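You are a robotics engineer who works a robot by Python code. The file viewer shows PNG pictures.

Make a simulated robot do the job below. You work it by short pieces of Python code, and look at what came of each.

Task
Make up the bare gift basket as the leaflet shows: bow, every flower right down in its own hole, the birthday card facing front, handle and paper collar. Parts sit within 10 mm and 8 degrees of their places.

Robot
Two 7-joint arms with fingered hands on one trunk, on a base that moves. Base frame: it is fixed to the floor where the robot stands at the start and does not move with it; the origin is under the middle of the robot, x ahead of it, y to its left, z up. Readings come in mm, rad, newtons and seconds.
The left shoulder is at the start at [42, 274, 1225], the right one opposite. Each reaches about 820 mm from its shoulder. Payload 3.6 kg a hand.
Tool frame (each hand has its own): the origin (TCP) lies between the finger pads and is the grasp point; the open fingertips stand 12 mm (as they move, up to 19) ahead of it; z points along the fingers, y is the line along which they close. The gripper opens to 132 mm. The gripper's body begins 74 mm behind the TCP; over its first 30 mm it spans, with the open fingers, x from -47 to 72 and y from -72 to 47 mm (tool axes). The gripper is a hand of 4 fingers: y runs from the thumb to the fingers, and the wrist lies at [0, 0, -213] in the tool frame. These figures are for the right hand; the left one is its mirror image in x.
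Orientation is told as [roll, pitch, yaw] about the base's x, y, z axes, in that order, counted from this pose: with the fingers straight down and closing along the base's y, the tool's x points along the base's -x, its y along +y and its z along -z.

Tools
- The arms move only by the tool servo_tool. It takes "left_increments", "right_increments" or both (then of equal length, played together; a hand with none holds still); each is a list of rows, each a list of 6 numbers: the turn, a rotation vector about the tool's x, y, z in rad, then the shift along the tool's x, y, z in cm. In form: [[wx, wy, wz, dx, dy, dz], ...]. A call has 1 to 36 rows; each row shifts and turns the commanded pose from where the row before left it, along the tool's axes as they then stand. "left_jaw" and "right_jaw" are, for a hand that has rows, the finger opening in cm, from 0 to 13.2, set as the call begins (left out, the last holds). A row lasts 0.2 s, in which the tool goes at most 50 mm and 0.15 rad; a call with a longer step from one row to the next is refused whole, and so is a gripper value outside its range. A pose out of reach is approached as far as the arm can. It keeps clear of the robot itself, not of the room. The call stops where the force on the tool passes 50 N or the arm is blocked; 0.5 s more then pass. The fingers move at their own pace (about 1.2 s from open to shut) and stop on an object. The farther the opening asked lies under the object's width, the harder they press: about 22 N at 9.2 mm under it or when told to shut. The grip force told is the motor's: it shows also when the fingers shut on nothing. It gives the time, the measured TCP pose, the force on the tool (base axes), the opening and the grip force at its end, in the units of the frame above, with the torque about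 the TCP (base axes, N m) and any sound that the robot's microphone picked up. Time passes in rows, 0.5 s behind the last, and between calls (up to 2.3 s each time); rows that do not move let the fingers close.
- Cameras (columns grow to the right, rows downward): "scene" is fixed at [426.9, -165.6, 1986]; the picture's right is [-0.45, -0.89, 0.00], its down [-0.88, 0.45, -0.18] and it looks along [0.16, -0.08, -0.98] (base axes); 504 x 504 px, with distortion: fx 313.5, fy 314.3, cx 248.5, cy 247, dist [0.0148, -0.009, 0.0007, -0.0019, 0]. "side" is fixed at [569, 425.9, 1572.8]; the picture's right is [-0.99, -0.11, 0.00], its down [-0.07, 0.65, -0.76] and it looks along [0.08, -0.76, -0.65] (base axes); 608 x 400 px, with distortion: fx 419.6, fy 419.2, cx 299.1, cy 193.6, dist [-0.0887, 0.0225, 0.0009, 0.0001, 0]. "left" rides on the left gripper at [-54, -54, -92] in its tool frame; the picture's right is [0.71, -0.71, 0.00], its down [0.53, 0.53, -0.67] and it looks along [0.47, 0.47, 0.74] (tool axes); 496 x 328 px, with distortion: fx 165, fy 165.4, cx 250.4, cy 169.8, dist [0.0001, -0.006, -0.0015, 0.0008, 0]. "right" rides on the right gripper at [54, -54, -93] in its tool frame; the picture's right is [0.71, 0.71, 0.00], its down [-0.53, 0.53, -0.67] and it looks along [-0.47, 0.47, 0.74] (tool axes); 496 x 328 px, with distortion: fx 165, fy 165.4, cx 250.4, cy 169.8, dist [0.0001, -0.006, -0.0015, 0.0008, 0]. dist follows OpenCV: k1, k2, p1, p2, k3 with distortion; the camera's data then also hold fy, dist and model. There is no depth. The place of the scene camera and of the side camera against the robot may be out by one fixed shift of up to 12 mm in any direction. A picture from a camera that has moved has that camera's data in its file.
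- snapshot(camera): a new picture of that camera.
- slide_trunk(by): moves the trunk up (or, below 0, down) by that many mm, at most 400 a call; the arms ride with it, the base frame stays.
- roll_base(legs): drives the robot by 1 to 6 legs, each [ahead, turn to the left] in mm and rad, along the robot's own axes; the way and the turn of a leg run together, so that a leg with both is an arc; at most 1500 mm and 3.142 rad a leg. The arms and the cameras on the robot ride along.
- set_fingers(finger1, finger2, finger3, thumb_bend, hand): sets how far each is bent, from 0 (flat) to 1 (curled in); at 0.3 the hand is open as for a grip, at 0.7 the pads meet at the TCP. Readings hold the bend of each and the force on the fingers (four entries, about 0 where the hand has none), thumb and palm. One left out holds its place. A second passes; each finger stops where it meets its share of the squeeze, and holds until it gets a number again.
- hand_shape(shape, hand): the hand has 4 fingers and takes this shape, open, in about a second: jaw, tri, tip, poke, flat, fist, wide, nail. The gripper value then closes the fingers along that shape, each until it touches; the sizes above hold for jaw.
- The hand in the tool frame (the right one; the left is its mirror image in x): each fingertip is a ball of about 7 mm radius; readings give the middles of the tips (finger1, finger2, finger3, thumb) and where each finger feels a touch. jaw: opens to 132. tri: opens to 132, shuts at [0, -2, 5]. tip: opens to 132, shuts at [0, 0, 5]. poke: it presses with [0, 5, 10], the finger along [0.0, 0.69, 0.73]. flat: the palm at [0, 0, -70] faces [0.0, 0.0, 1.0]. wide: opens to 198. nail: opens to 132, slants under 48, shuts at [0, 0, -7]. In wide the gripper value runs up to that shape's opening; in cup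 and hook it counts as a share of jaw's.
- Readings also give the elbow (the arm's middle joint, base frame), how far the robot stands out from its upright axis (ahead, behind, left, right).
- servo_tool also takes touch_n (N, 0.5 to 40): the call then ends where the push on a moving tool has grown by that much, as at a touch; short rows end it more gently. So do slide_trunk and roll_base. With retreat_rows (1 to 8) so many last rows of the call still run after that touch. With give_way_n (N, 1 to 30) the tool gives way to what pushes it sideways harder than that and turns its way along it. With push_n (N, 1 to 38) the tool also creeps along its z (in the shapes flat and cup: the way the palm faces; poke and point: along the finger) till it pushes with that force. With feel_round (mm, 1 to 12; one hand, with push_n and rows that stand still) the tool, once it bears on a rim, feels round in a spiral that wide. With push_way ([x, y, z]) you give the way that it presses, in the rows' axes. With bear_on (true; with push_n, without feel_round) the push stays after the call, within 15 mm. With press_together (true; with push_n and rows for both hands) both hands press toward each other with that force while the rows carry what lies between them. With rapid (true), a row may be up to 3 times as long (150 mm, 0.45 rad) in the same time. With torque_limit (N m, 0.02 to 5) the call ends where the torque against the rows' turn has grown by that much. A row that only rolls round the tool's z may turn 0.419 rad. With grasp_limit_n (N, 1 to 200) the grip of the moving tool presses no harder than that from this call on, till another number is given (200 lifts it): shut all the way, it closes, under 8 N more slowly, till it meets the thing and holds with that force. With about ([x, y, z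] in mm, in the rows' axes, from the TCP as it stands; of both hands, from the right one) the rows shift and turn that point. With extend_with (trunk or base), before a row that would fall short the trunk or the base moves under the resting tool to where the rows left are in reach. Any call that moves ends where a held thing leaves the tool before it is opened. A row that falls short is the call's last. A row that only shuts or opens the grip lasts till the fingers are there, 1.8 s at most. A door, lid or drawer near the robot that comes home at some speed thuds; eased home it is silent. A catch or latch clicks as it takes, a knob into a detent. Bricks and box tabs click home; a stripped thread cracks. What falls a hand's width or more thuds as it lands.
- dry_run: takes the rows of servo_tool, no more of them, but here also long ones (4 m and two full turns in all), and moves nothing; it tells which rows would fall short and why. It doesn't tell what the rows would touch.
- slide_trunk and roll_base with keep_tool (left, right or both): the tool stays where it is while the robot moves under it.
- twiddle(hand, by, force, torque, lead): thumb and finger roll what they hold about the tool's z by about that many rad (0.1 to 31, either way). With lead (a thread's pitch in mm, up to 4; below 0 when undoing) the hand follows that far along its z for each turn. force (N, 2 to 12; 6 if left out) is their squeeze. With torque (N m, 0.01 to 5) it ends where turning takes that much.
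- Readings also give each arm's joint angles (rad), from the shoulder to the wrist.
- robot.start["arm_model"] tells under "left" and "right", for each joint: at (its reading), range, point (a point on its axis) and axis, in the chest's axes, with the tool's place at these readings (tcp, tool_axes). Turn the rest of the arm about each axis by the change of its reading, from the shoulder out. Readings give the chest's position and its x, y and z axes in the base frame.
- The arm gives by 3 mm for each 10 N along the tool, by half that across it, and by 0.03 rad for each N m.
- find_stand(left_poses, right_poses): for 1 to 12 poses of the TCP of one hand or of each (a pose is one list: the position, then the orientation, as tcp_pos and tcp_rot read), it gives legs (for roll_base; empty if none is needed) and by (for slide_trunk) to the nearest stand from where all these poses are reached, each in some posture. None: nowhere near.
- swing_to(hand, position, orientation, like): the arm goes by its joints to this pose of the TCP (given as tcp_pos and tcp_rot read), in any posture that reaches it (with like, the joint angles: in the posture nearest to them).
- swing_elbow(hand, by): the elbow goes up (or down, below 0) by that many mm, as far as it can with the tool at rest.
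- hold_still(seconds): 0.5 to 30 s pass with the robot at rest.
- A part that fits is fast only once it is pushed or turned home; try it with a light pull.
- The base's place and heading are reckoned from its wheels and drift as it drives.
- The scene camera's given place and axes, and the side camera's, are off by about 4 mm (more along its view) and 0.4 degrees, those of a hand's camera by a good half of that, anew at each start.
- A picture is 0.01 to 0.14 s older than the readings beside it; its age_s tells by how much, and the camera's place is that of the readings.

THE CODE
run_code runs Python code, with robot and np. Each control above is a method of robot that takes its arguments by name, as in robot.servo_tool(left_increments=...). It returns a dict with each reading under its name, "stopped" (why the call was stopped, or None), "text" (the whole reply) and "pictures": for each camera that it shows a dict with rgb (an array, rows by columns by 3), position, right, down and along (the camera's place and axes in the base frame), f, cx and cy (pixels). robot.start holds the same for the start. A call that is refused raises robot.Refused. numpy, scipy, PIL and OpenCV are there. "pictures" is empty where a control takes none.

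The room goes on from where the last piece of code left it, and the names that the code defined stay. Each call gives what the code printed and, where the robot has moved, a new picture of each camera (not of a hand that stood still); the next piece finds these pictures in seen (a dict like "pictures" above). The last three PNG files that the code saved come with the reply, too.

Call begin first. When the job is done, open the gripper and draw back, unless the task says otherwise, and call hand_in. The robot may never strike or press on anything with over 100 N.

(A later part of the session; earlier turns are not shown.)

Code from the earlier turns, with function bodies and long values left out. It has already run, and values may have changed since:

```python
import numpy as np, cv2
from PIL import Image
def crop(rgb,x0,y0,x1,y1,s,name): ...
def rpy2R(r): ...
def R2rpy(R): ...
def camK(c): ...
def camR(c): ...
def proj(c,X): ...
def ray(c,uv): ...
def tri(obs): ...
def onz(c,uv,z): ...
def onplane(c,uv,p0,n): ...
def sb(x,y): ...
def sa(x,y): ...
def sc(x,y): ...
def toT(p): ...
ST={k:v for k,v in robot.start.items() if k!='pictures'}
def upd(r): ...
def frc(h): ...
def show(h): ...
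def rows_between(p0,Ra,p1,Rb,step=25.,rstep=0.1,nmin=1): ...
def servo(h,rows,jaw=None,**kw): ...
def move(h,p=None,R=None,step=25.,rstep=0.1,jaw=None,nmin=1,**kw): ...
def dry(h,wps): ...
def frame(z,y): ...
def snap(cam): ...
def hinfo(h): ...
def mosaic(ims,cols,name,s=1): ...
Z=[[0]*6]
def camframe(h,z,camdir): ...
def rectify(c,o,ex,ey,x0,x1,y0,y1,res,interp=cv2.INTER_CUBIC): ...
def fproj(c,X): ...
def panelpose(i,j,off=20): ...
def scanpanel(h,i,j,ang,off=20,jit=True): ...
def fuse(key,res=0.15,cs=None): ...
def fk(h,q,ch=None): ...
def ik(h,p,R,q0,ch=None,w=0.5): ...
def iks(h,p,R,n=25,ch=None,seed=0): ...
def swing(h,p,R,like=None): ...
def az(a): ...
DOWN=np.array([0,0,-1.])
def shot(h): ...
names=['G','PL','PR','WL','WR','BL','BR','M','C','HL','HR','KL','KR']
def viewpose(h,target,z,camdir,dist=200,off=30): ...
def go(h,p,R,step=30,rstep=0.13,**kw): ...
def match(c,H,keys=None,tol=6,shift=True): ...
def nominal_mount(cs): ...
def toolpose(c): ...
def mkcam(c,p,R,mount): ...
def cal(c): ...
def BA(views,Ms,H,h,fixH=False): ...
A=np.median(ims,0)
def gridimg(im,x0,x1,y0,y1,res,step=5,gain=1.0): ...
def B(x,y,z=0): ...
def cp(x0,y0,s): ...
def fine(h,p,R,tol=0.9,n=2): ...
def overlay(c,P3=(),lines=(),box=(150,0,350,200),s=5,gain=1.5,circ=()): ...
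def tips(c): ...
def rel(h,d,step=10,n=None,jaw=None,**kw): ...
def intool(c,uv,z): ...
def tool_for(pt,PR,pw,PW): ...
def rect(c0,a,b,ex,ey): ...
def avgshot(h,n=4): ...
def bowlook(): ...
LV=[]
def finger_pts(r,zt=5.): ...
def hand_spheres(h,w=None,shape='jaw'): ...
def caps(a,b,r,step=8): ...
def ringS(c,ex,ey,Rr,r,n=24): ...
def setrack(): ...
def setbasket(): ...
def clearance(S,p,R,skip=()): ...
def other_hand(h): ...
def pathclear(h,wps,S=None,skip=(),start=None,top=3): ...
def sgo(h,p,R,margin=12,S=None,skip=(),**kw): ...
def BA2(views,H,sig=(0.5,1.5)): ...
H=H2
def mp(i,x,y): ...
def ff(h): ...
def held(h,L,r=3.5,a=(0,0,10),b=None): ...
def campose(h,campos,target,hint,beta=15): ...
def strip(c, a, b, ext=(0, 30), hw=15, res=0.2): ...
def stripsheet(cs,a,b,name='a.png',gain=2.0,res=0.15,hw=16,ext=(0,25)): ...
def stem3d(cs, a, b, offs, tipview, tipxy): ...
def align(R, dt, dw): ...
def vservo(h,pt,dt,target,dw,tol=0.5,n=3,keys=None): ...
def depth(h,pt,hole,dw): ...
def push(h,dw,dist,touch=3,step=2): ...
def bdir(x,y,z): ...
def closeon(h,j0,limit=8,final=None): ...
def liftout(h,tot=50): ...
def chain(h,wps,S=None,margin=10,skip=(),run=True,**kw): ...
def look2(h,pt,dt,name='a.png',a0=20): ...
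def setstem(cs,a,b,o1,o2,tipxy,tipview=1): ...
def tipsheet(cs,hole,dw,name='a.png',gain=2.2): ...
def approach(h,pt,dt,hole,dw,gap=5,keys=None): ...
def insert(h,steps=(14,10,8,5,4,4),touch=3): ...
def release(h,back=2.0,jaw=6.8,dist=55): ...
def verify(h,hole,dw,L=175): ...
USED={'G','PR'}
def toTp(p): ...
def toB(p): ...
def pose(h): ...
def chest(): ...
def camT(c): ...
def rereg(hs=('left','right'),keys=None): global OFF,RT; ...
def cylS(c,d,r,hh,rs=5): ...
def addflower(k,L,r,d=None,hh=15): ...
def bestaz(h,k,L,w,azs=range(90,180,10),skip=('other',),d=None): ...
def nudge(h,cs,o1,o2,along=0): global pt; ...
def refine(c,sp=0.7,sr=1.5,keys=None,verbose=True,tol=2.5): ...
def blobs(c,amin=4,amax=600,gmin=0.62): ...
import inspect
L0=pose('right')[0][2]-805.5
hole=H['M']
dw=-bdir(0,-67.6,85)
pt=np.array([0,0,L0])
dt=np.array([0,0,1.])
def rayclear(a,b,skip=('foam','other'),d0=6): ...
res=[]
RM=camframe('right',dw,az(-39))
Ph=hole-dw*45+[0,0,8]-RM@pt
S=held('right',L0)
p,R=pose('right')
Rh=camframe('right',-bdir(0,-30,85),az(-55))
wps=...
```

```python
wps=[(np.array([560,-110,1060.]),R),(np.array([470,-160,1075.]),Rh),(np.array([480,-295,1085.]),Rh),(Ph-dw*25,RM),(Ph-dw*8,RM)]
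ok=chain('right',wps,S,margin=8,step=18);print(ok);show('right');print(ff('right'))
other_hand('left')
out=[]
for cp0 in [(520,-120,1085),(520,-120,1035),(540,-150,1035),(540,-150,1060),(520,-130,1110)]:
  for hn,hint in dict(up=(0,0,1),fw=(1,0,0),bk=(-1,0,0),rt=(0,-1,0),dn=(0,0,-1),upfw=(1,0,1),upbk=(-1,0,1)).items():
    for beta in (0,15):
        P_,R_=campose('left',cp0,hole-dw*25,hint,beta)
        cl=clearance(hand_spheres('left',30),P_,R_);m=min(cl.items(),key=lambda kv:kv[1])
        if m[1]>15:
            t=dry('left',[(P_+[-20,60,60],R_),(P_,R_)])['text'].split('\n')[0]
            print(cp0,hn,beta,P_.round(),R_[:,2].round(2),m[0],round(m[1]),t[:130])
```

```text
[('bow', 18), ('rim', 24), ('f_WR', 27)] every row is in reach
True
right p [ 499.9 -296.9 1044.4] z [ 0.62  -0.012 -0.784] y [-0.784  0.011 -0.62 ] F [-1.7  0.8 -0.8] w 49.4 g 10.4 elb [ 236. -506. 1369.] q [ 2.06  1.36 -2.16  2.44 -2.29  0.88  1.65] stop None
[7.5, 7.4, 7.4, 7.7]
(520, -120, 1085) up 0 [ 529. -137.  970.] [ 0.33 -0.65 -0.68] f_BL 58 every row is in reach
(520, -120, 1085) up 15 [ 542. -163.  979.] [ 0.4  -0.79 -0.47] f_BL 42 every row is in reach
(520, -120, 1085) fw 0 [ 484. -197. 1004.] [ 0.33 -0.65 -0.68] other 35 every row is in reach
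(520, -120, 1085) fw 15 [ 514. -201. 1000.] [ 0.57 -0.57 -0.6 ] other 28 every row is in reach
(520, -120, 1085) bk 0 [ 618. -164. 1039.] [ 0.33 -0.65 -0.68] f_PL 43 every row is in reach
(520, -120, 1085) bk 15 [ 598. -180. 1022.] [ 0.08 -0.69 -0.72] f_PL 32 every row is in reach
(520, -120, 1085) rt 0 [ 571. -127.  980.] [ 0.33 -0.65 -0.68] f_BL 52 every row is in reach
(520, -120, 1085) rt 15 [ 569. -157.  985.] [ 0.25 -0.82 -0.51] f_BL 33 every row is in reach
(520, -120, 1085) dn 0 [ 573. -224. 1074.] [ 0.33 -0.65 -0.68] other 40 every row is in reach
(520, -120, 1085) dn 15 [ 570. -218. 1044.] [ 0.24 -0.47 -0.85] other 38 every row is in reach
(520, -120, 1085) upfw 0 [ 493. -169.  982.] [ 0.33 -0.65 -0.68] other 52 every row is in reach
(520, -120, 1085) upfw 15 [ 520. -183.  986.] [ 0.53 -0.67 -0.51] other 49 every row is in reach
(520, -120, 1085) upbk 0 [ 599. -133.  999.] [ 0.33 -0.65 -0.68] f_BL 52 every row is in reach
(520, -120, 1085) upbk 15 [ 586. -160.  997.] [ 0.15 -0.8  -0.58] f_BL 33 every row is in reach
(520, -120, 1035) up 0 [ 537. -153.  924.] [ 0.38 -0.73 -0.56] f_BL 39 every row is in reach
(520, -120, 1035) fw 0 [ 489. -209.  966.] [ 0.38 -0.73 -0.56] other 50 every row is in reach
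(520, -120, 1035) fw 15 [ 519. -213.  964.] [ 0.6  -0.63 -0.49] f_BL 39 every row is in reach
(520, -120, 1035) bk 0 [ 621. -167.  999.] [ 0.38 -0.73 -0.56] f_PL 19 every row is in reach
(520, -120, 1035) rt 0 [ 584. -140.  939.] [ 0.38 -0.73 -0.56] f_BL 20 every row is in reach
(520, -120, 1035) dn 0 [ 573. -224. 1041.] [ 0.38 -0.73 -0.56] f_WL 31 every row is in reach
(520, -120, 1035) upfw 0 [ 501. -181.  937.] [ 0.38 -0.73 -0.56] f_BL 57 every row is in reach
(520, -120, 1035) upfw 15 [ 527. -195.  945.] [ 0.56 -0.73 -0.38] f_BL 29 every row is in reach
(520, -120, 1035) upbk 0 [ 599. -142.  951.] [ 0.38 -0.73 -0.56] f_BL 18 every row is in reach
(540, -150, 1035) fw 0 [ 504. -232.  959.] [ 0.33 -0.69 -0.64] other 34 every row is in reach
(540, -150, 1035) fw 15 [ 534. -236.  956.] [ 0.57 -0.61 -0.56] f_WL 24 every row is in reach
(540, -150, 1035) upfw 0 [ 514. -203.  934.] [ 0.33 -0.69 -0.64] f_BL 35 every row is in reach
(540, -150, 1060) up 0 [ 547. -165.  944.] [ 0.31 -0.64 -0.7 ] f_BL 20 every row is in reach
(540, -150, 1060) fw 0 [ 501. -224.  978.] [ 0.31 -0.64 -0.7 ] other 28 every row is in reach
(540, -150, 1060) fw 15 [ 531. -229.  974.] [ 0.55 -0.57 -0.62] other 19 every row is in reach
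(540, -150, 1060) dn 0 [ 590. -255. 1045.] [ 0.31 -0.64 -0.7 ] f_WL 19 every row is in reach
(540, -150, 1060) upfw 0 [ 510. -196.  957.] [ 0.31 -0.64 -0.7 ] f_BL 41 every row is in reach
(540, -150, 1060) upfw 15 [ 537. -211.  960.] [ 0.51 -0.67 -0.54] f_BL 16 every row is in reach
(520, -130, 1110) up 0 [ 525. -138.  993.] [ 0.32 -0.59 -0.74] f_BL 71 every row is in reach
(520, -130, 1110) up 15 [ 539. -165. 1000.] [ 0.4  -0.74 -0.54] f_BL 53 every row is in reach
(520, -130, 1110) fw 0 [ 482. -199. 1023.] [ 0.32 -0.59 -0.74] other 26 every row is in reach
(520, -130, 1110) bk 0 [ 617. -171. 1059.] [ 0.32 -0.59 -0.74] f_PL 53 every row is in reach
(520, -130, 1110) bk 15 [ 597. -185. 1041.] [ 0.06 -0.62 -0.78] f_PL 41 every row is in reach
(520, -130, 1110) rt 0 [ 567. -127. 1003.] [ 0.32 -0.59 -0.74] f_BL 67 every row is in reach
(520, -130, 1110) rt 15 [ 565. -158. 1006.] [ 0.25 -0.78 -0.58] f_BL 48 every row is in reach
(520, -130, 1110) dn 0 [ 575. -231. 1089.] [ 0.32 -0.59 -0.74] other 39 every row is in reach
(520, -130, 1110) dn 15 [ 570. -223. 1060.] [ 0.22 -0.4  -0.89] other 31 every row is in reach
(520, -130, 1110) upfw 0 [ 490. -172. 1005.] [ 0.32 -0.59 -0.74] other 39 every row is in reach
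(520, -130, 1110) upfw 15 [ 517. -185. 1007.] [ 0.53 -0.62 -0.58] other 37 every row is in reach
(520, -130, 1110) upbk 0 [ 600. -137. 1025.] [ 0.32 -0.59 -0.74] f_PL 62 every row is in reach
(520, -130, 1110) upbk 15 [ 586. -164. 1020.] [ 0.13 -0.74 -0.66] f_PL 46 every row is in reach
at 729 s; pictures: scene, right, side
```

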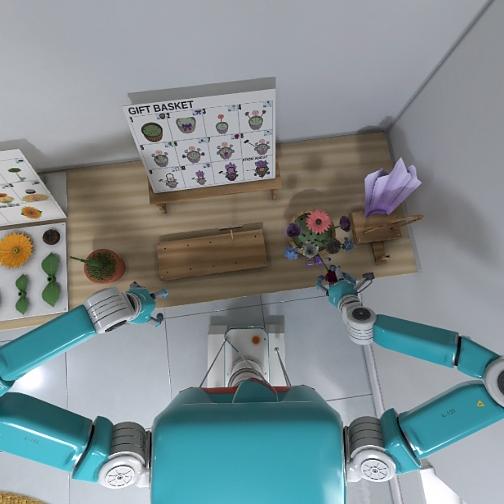

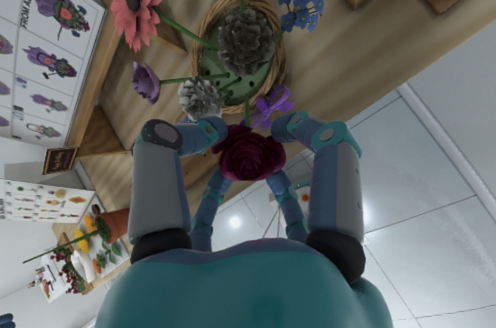

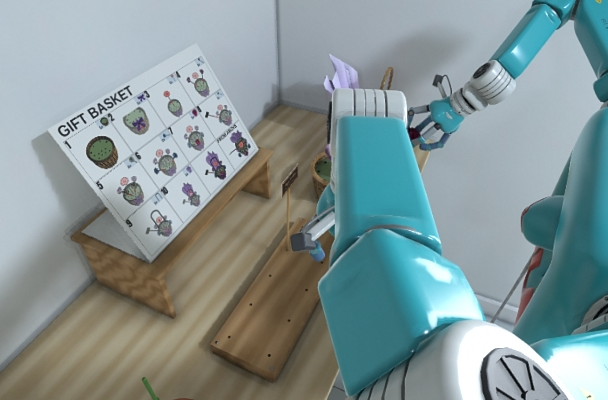

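```python
P_,R_=campose('left',(520,-120,1065),hole-dw*45,(0,0,1),8)
print(P_,R_[:,2])
pl,Rl=pose('left')
ok=chain('left',[(np.array([490,60,1090.]),R_),(P_+[-15,50,35],R_),(P_,R_)],margin=15);print(ok);show('left')
if ok:
    cs,a,b=look2('right',pt,dt)
    Image.fromarray(overlay(cs[1],[H[k] for k in names if k not in USED],lines=[[a,b]],box=(100,0,400,200),s=4)).save('b.png')
```

```text
[ 538.502 -161.302  957.057] [ 0.352 -0.792 -0.498]
[('f_BL', 31), ('f_WL', 68), ('other', 76)] left hand would fall short: row 5, 6, 7, 8, 9, 10, 11, 12 (row 5: joint 4, 6 at its end (1 is at the shoulder); short by 5.0 mm and 0.07 rad; another posture of the arm reaches the last pose; with extend_with the robot looks for a place from which th
False
left p [ 502.8  216.6 1160.5] z [ 0.048 -0.097 -0.994] y [-0.908 -0.418 -0.003] F [-0.3 -0.   0.5] w 59.7 g 0.1 elb [ 365.  496. 1378.] q [ 2.07  1.41 -1.63  2.14  2.09 -1.4  -1.5 ] stop None
at 729 s; pictures: scene, side
```

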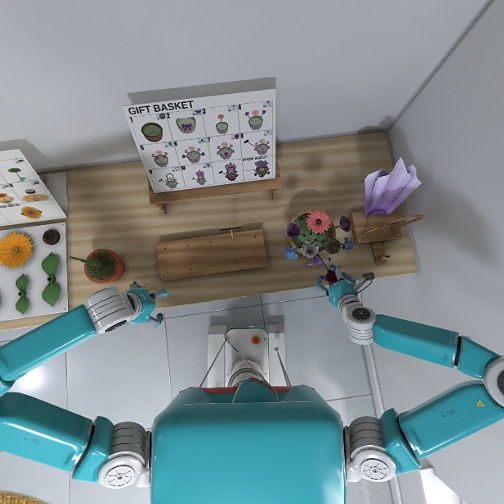

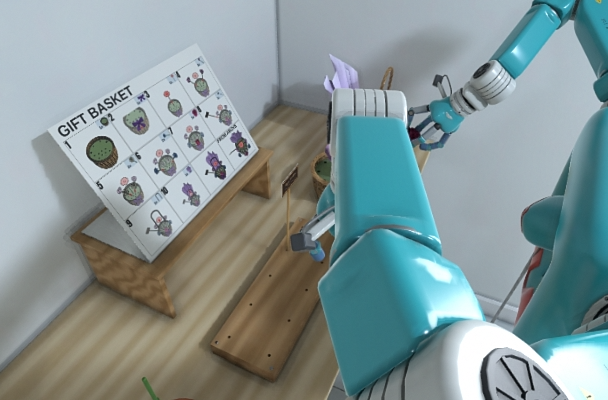

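```python
P_,R_=campose('left',(520,-115,1075),hole-dw*35,(0,0,1),6)
ok=chain('left',[(P_+[-15,55,55],R_),(P_,R_)],margin=15);print(ok);show('left')
if ok:
    cs,a,b=look2('right',pt,dt)
    Image.fromarray(overlay(cs[1],[H[k] for k in names if k not in USED],lines=[[a,b]],box=(100,0,400,200),s=4)).save('b.png')
```

```text
[('f_BL', 43), ('other', 79), ('f_WL', 79)] every row is in reach
True
left p [ 538.3 -148.2  965.5] z [ 0.356 -0.748 -0.559] y [ 0.473  0.661 -0.583] F [-0.8 -0.2  1.5] w 59.7 g 0.0 elb [ 497.  250. 1238.] q [ 1.66  0.43 -1.83  1.83  0.23 -0.6  -2.22] stop None
refine ['M', 'C'] [-0.   0.  -0.  -0.   0.1  0. ] rms px 0.04
refine ['M', 'KL', 'KR'] [-1.6 -0.1 -0.4  0.1  1.  -0.2] rms px 0.18
at 735 s; pictures: scene, left, side, a.png, b.png
```

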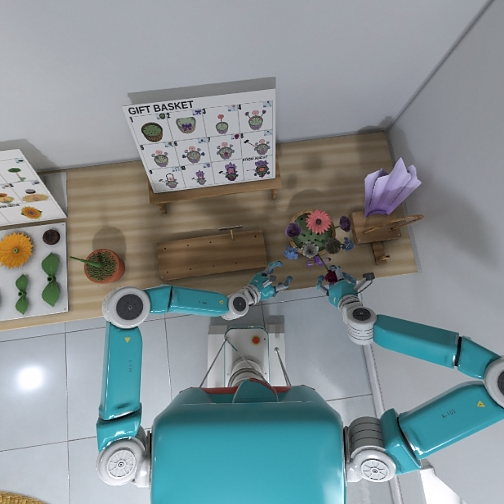

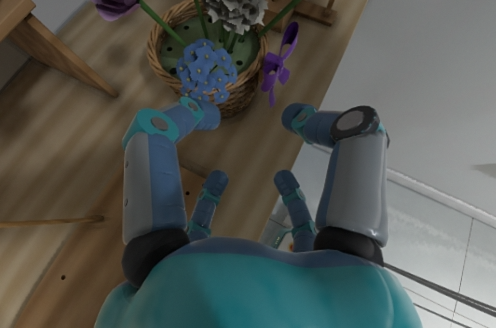

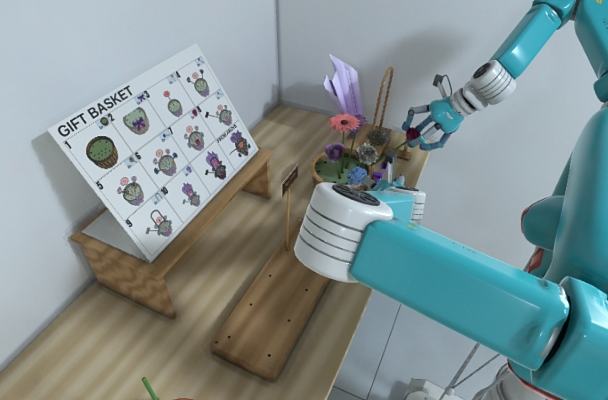

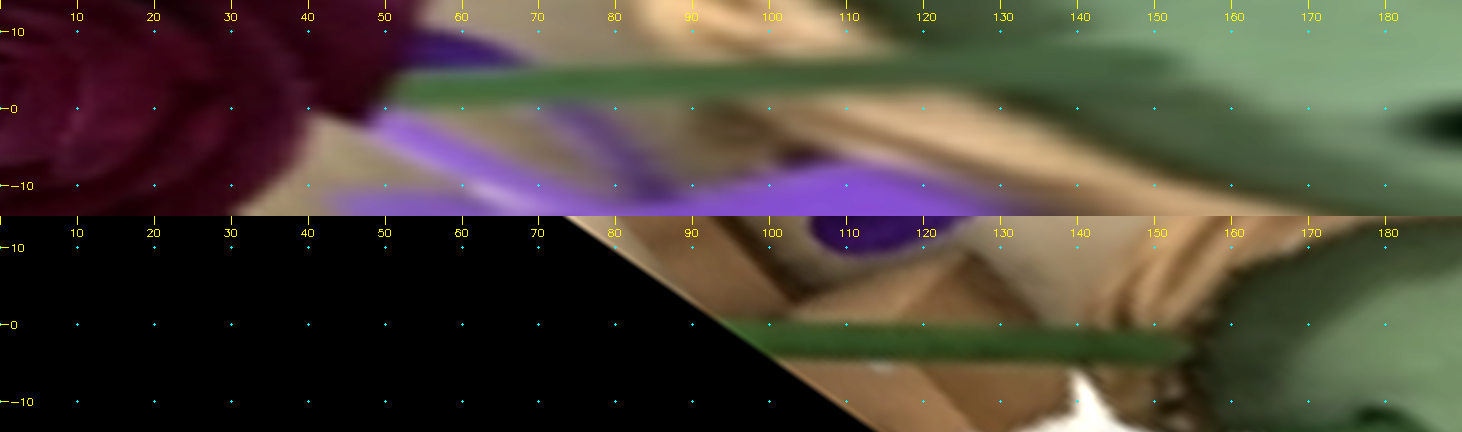

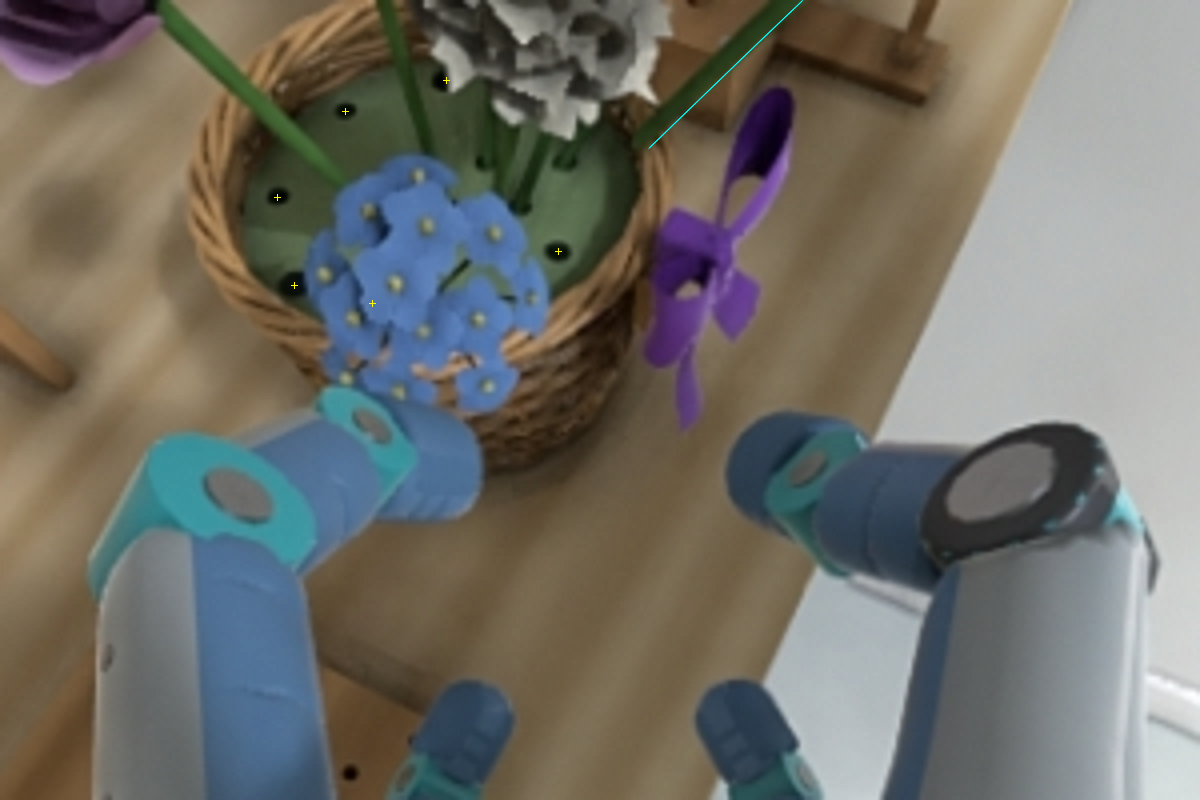

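```python
pt,dt=setstem(cs,a,b,((55,2.3),(145,5.6)),((100,-1.95),(148,-2.95)),(155,-3.1))
c=vservo('right',pt,dt,hole-dw*28+[0,0,3],dw,tol=1.5,n=1)
cs=approach('right',pt,dt,hole,dw,gap=7)
show('right');print(ff('right'))
```

```text
pt [ -4.333  -3.849 151.854] dt [-0.026 -0.026  0.999]
 err [ 12.93  -4.42 -25.58] lat 7.03 ang 2.18
 err [ 0.01 -0.05  0.39] lat 0.26 ang 0.01
 err [ 13.05  -0.35 -19.04] lat 1.64 ang 0.01
 err [ 0.49 -0.49 -1.01] lat 0.53 ang 0.05
refine ['M', 'C'] [-0.6 -0.6 -0.8 -0.4  0.7 -0.6] rms px 0.21
refine ['M', 'KL', 'KR'] [-1.9  0.  -0.4  0.2  0.9 -0.1] rms px 0.14
right p [ 528.8 -296.6 1003.9] z [ 0.601 -0.04  -0.798] y [-0.798  0.014 -0.602] F [-0.5 -0.2  0.9] w 49.9 g 9.9 elb [ 280. -493. 1346.] q [ 1.93  1.22 -2.15  2.31 -2.37  0.87  1.72] stop None
[7.5, 7.5, 7.7, 8.1]
at 738 s; pictures: scene, right, side, a.png
```

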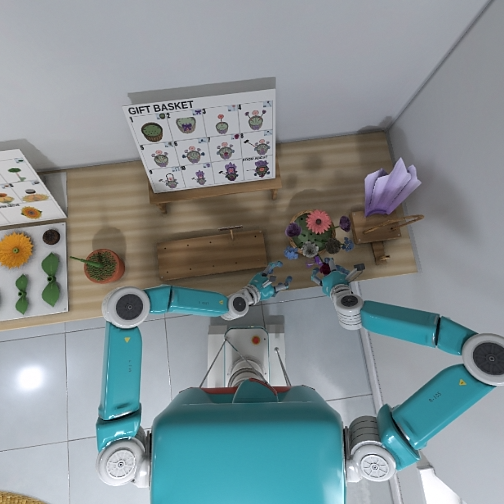

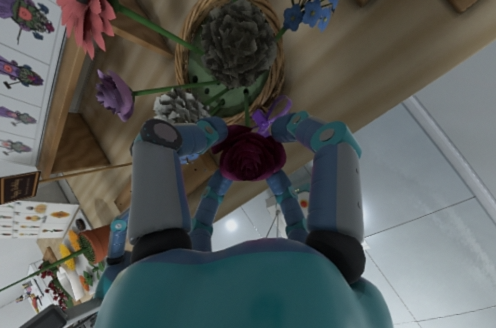

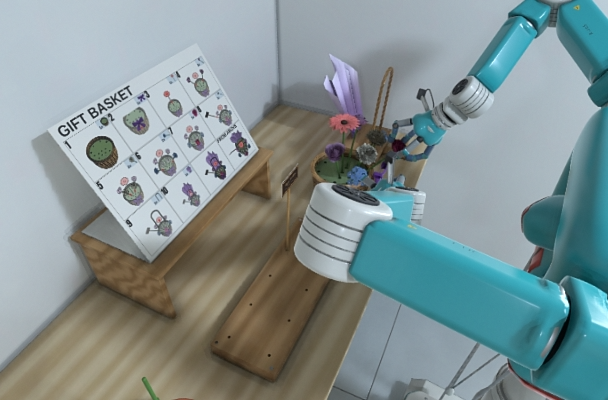

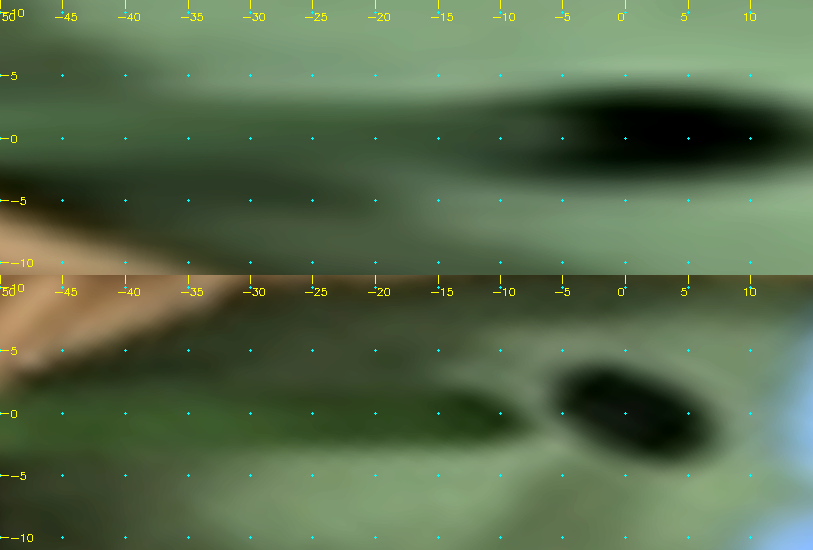

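```python
insert('right',steps=(16,12,10,8,5,4,4))
cs=[refine(avgshot('right',2)),refine(avgshot('left',2))];stripsheet(cs,hole-dw*130,hole,ext=(0,15),hw=25,res=0.14)
```

```text
depth,lat [8.8 1.9] Fax -1.0 F [ 0.  -0.7 -1.2] ff [7.6, 7.4, 7.7, 8.1] w 50.2  []
depth,lat [20.1  1.5] Fax 0.6 F [-0.1  0.8  0.7] ff [7.5, 7.5, 7.8, 8.0] w 50.0  []
depth,lat [29.5  1.7] Fax 0.2 F [-0.2  1.   0. ] ff [7.6, 7.7, 7.6, 7.3] w 48.5  []
depth,lat [38.2  2.5] Fax -0.7 F [ 0.9  0.7 -0.2] ff [7.6, 7.6, 7.6, 7.3] w 48.5  []
depth,lat [42.3  2. ] Fax -0.6 F [ 0.2 -0.2 -0.6] ff [7.6, 7.5, 7.7, 7.3] w 48.5  []
depth,lat [45.2  2.1] Fax 0.9 F [-0.8  0.1  0.6] ff [7.9, 7.9, 8.2, 8.1] w 49.4 stopped in row 4 (right hand): the force on the tool changed by as muc []
mean F [-1.02  0.75  0.68] axial 1.18 T [ 0.07 -0.04  0.02] [[25.2, -1.5, 4.4], [-1.2, 25.3, 4.1], [-25.1, 0.9, 3.8], [0.7, -26.0, 4.1]]
refine ['HL'] [-0.2 -0.8 -0.5 -0.3  0.3 -0.3] rms px 0.09
refine ['M', 'KL', 'KR'] [-1.3  0.2 -0.7  0.3  0.3 -0.5] rms px 0.11
at 748 s; pictures: scene, right, side, a.png
```

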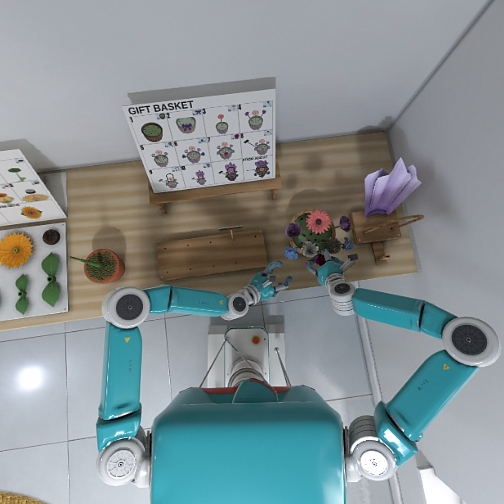

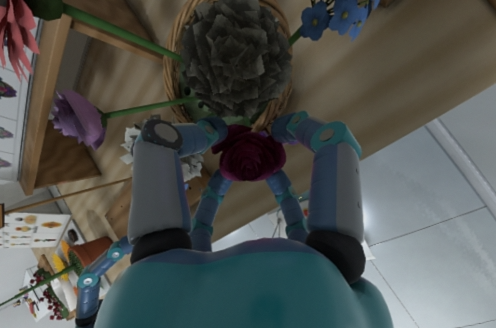

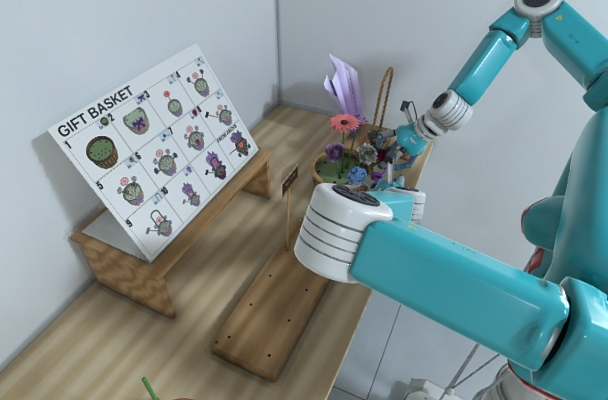

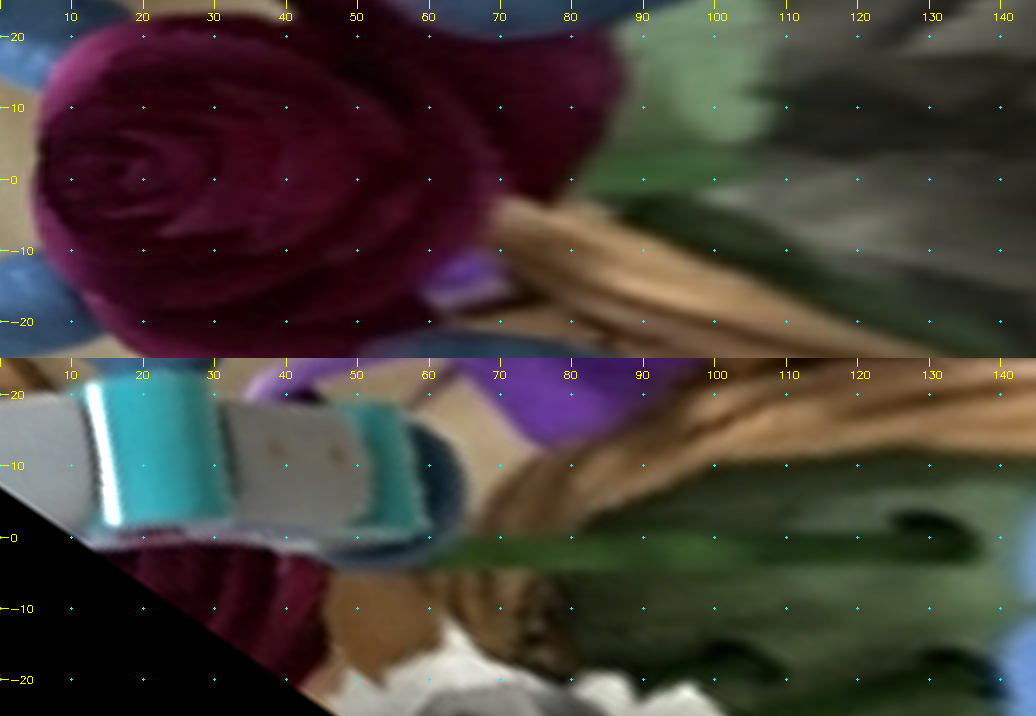

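```python
r=push('right',dw,2,4,step=1)
servo('right',Z*3);print('axial',round(-toT(ST['right_mean force'])@dw,2),ff('right'),depth('right',pt,hole,dw))
print(clearance(hand_spheres('right',58),*pose('right'),skip=('other',)))
```

```text
depth,lat [46.5  1.1] Fax 3.2 F [-2.   0.7  2.4] ff [8.0, 8.2, 8.2, 8.1] w 49.4 stopped in row 2 (right hand): the force on the tool changed by as muc []
axial 3.39 [8.2, 8.3, 8.6, 8.1] (np.float64(46.114056443529435), np.float64(2.6891973225072983))
{'r_card': np.float64(236.967089728255), 'rim': np.float64(58.483533853946554), 'foam': np.float64(85.2046344935184), 'bow': np.float64(24.946680294764988), 'handle': np.float64(170.36666682191284), 'collar': np.float64(230.07264968749888), 'leaf': np.float64(247.82181456058606), 'pot': np.float64(628.2016282458843), 'f_G': np.float64(47.59626642210107), 'f_PR': np.float64(73.86775474202251), 'f_PL': np.float64(77.29000316595412), 'f_WL': np.float64(6.9847943386310725), 'f_WR': np.float64(2.0005802047295216), 'f_BR': np.float64(34.68016746148373), 'f_BL': np.float64(38.334391329582836), 'wall': np.float64(324.75319219078034), 'table': np.float64(88.29270629542816)}
at 750 s; pictures: scene, side
```

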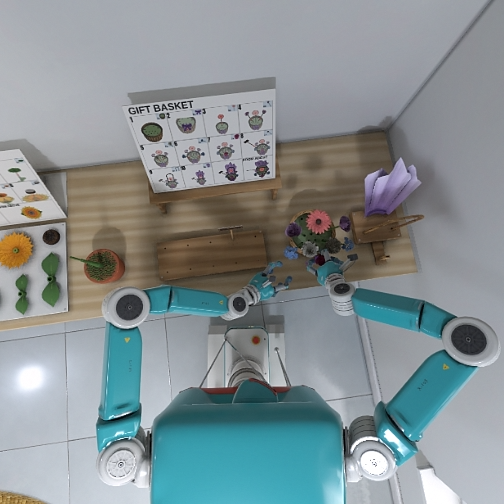

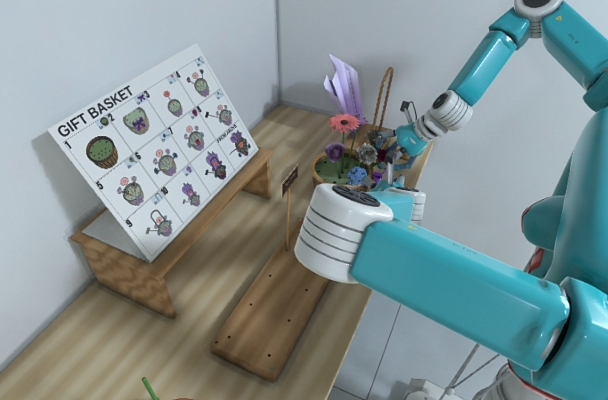

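```python
rel('right',-dw*1.8,n=2)
servo('right',Z*4,5.8);print('open',ST['right_width'],ff('right'))
dn=np.cross(np.cross(dw,[0,0,-1.]),dw);dn/=np.linalg.norm(dn)
rel('right',dn*3,n=2);print(ff('right'))
r=rel('right',-dw*50,step=6,touch_n=2);print(ff('right'));show('right')
USED.add('M');addflower('M',L0-45-3,26,d=-dw)
cs=verify('right',hole,dw,140)
```

```text
open 55.8 [0.1, 0.0, 0.0, 0.1]
[0.0, 0.1, 0.0, 0.0]
[0.0, 0.1, 0.0, 0.0]
right p [ 528.7 -298.2 1001. ] z [ 0.601 -0.039 -0.798] y [-0.799  0.013 -0.602] F [ 0.1 -0.2  0.5] w 59.0 g 0.1 elb [ 280. -491. 1347.] q [ 1.93  1.22 -2.16  2.31 -2.38  0.86  1.73] stop None
refine ['C'] [ 0.2 -0.6 -0.  -0.3 -0.1 -0.4] rms px 0.07
refine ['KL', 'KR'] [ 0.1  0.1  0.1 -0.2 -0.1  0.1] rms px 0.12
at 756 s; pictures: scene, right, side, a.png
```

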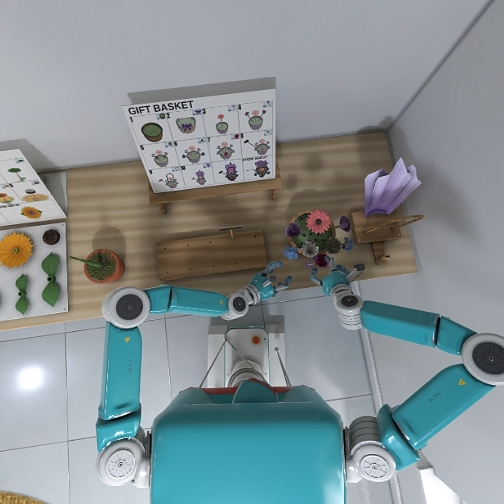

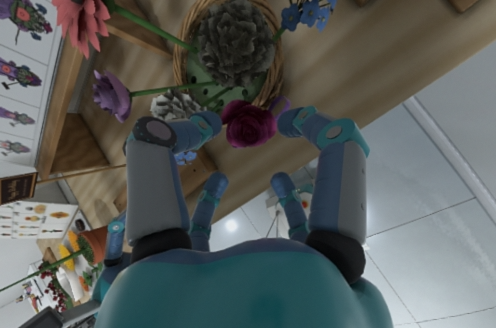

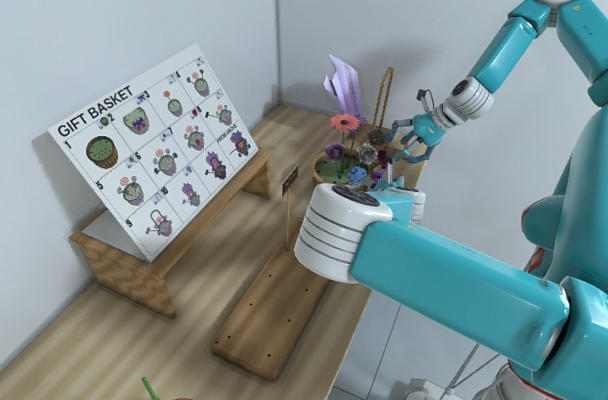

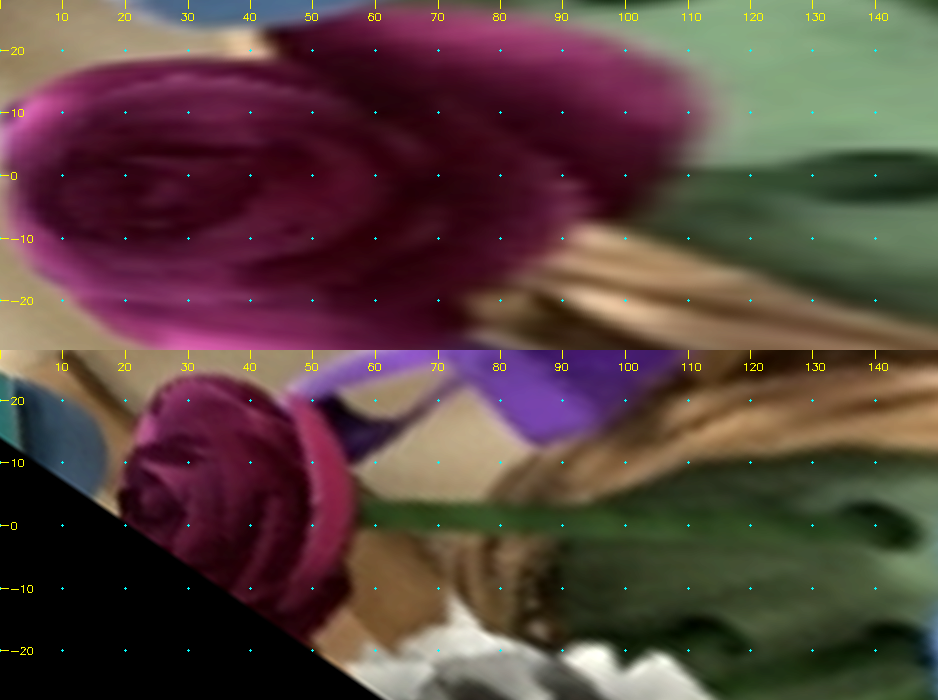

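```python
import os
print(os.getcwd(),os.listdir('.'))
p,R=pose('right')
ok=chain('right',[(p-dw*20,R),(np.array([510,-320,1085.]),Rh)],margin=8);show('right')
pl,Rl=pose('left')
ok=chain('left',[(pl+[-15,55,55],Rl)],margin=15);show('left')
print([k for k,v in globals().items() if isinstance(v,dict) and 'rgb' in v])
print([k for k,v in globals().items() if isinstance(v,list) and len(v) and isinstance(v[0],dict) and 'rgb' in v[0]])
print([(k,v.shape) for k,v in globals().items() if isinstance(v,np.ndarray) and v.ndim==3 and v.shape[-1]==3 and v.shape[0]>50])
```

```text
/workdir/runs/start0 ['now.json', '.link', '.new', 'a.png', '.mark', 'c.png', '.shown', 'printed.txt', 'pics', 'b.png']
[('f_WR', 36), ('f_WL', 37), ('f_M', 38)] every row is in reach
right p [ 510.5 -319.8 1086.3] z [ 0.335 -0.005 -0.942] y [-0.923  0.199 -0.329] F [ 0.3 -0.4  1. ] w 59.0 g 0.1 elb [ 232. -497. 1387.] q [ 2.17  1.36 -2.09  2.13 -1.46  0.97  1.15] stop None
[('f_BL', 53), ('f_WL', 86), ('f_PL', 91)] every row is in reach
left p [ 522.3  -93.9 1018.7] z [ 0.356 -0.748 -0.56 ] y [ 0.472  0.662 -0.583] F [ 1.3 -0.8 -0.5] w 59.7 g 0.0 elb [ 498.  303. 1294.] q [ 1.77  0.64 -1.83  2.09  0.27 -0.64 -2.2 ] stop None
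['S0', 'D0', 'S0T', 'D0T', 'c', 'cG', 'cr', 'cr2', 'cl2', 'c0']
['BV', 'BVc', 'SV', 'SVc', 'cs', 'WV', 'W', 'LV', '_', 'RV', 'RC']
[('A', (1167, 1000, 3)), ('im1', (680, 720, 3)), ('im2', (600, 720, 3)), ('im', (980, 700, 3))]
at 759 s; pictures: scene, right, left, side
```

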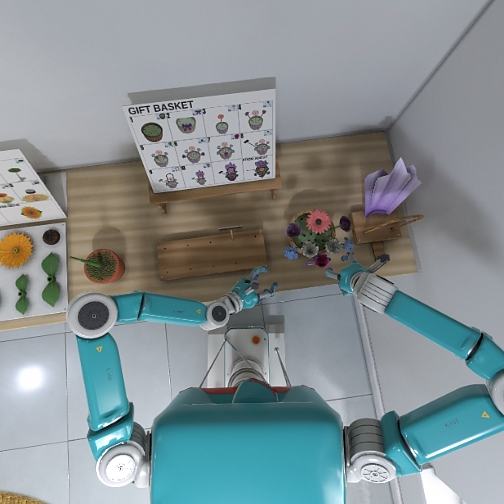

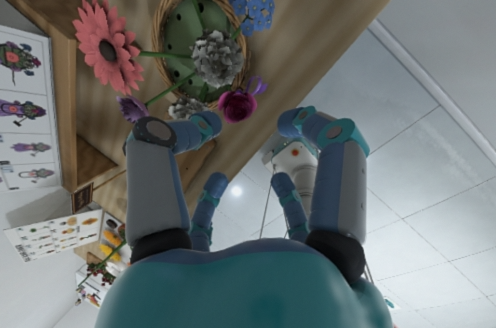

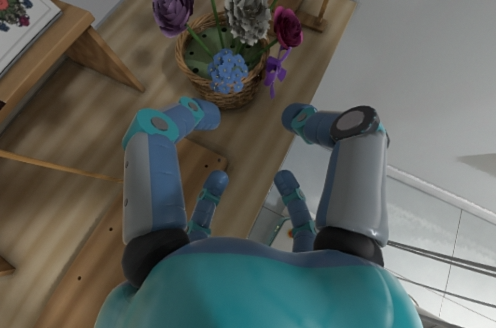

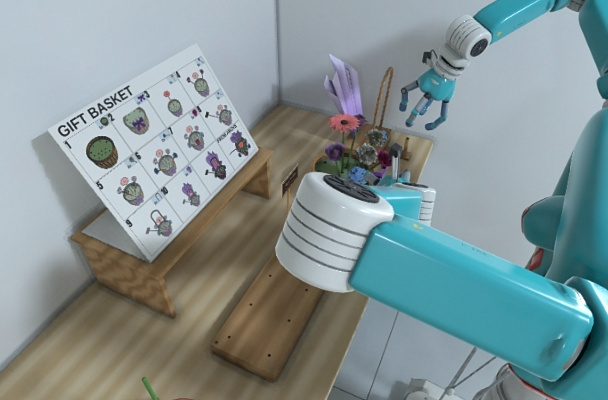

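```python
print(len(LV),[c['position'].round() for c in LV])
mosaic([np.array(Image.fromarray(c['rgb']).crop((60,0,440,200)).resize((760,400),Image.BICUBIC)) for c in LV[:6]],2,'a.png')
Image.fromarray(A.astype(np.uint8)).save('b.png')
```

```text
7 [array([ 693., -151., 1075.]), array([ 674., -126., 1060.]), array([ 678., -227., 1078.]), array([ 691., -120., 1084.]), array([ 600.,  -90., 1052.]), array([ 565., -159., 1047.]), array([ 586., -210., 1067.])]
at 759 s; pictures: a.png, b.png
```

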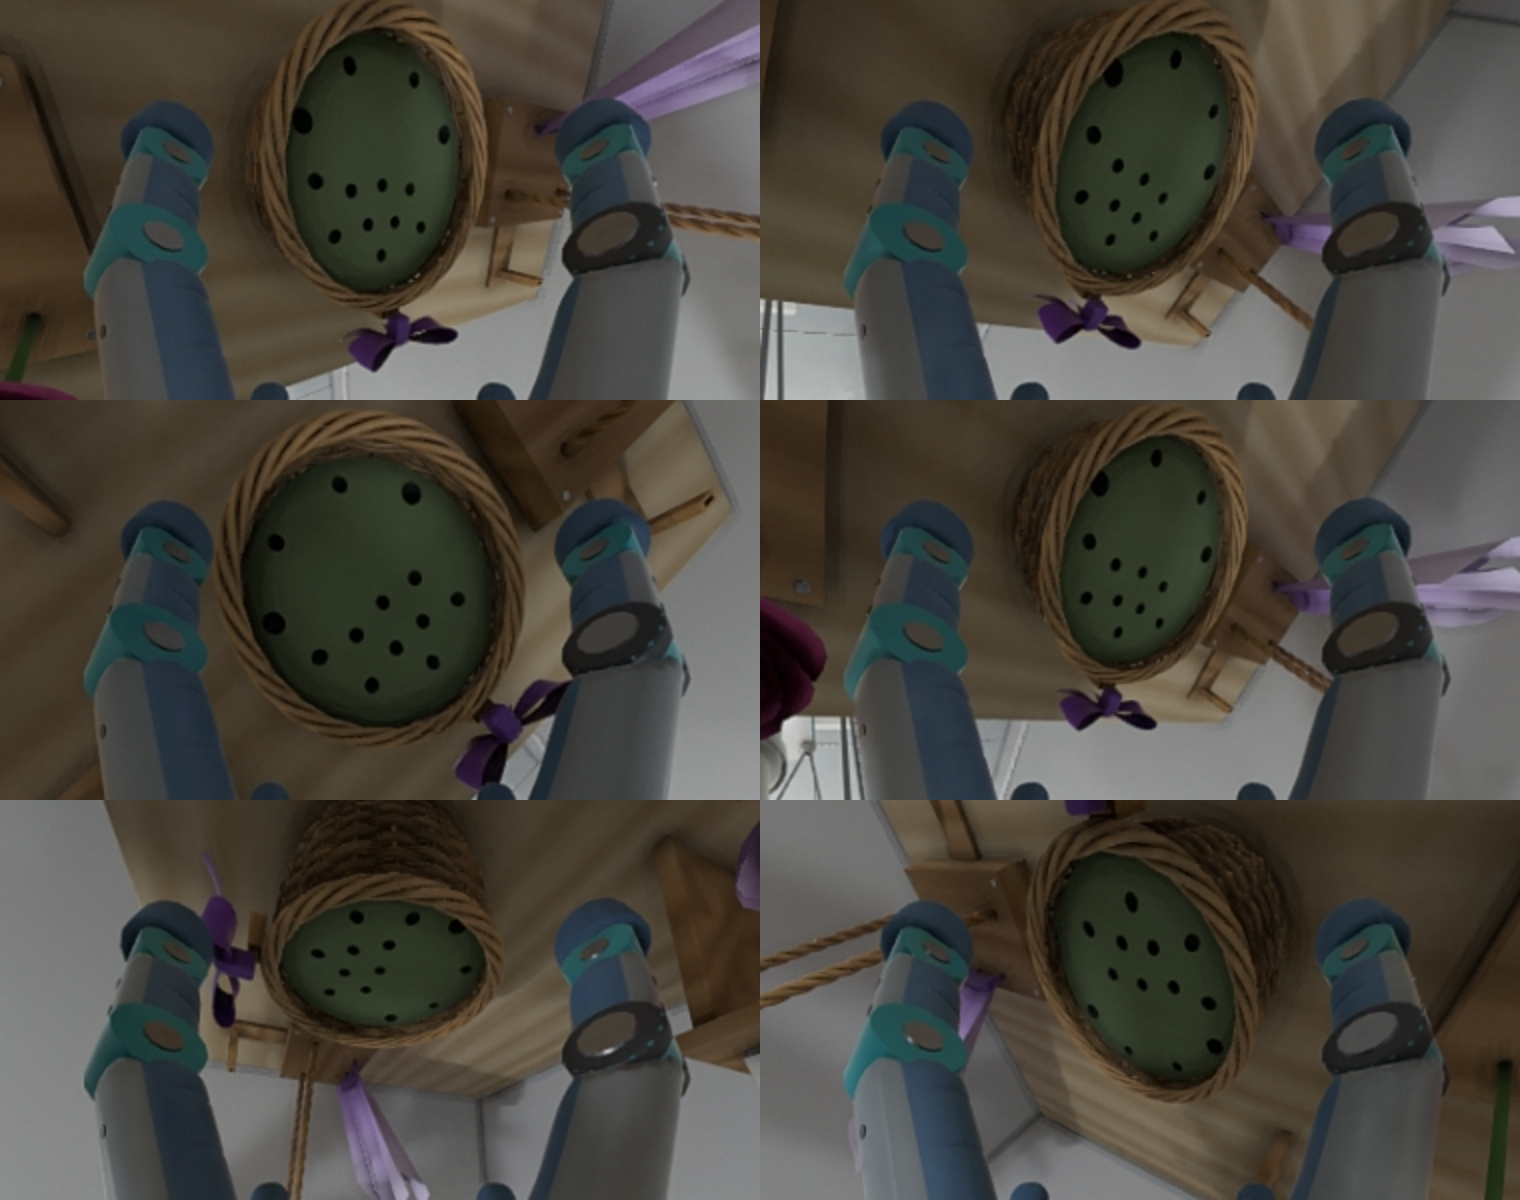

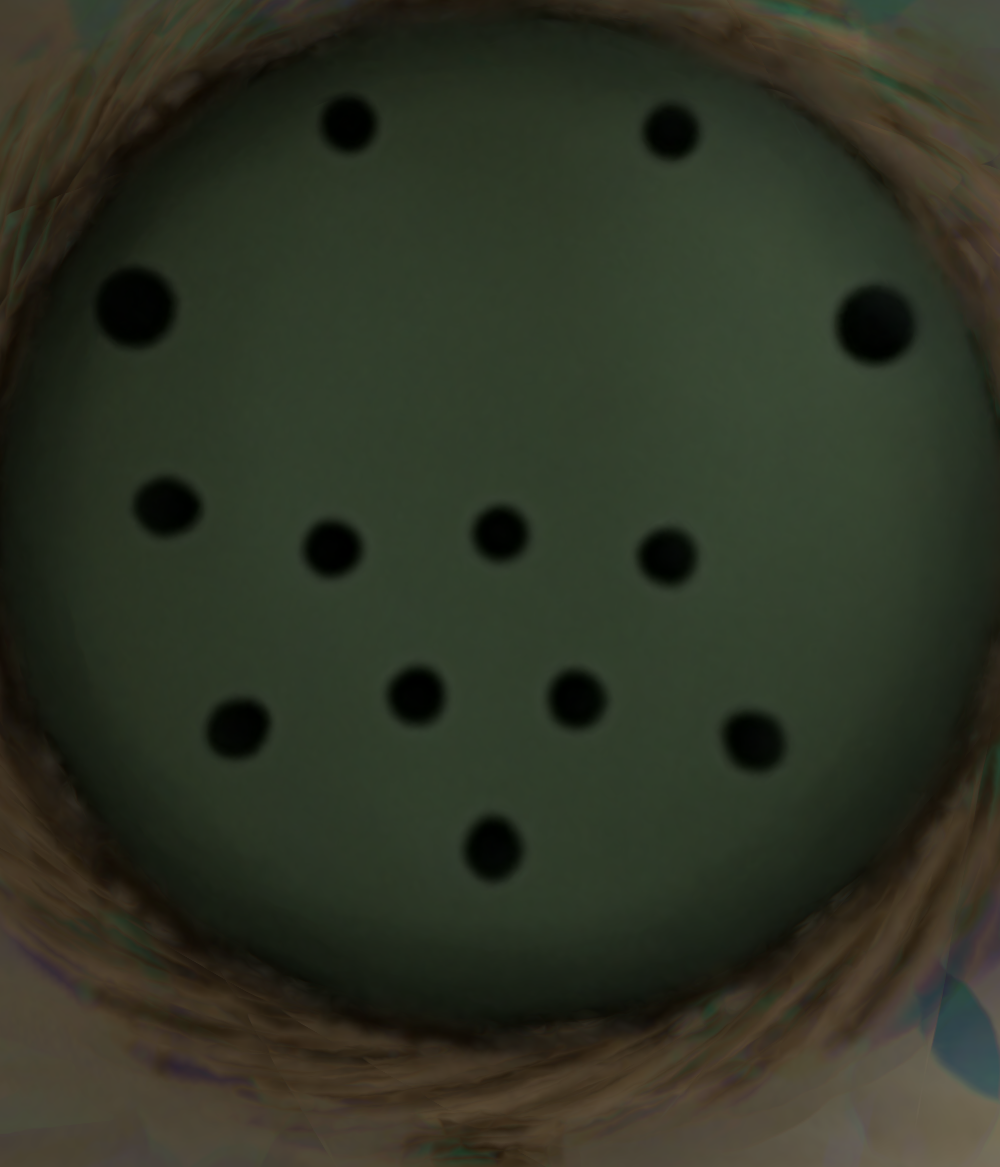

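```python
Rr=camframe('right',DOWN,az(-70))
ok1=chain('right',[(np.array([500,-340,1170.]),Rr)],margin=20);show('right')
Rl0=camframe('left',DOWN,az(30))
ok2=chain('left',[(np.array([500,40,1160.]),Rl0)],margin=20);show('left')
print(ST['text'][-900:])
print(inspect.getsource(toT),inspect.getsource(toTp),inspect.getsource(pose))
```

```text
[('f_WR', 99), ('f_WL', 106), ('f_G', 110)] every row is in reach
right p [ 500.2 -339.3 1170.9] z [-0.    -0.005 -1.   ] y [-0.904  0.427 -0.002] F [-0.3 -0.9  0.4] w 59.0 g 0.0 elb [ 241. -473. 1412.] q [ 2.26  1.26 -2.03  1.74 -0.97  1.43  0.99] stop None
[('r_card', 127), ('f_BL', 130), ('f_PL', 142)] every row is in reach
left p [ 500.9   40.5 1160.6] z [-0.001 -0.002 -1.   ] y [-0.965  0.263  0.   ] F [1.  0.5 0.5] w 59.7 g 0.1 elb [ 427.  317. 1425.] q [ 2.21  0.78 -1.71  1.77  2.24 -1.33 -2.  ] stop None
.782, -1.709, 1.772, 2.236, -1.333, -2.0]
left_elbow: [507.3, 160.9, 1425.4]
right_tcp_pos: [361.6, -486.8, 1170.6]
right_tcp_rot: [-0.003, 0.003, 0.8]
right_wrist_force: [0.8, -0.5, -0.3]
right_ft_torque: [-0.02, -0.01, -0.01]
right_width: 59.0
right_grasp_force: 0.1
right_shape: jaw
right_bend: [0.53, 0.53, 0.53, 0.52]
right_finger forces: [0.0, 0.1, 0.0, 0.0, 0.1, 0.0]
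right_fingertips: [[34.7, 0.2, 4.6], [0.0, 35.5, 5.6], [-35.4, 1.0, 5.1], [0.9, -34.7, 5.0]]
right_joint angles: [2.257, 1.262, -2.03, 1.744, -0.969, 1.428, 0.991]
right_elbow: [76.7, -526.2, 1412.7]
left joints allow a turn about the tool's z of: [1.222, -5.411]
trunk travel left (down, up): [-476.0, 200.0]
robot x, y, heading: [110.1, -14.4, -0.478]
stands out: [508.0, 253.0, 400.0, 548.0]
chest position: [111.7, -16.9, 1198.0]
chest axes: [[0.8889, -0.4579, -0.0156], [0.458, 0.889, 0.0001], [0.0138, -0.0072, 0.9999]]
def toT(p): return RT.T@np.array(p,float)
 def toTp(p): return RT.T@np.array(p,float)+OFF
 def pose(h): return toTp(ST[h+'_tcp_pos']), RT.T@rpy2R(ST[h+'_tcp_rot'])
at 765 s; pictures: scene, right, left, side
```

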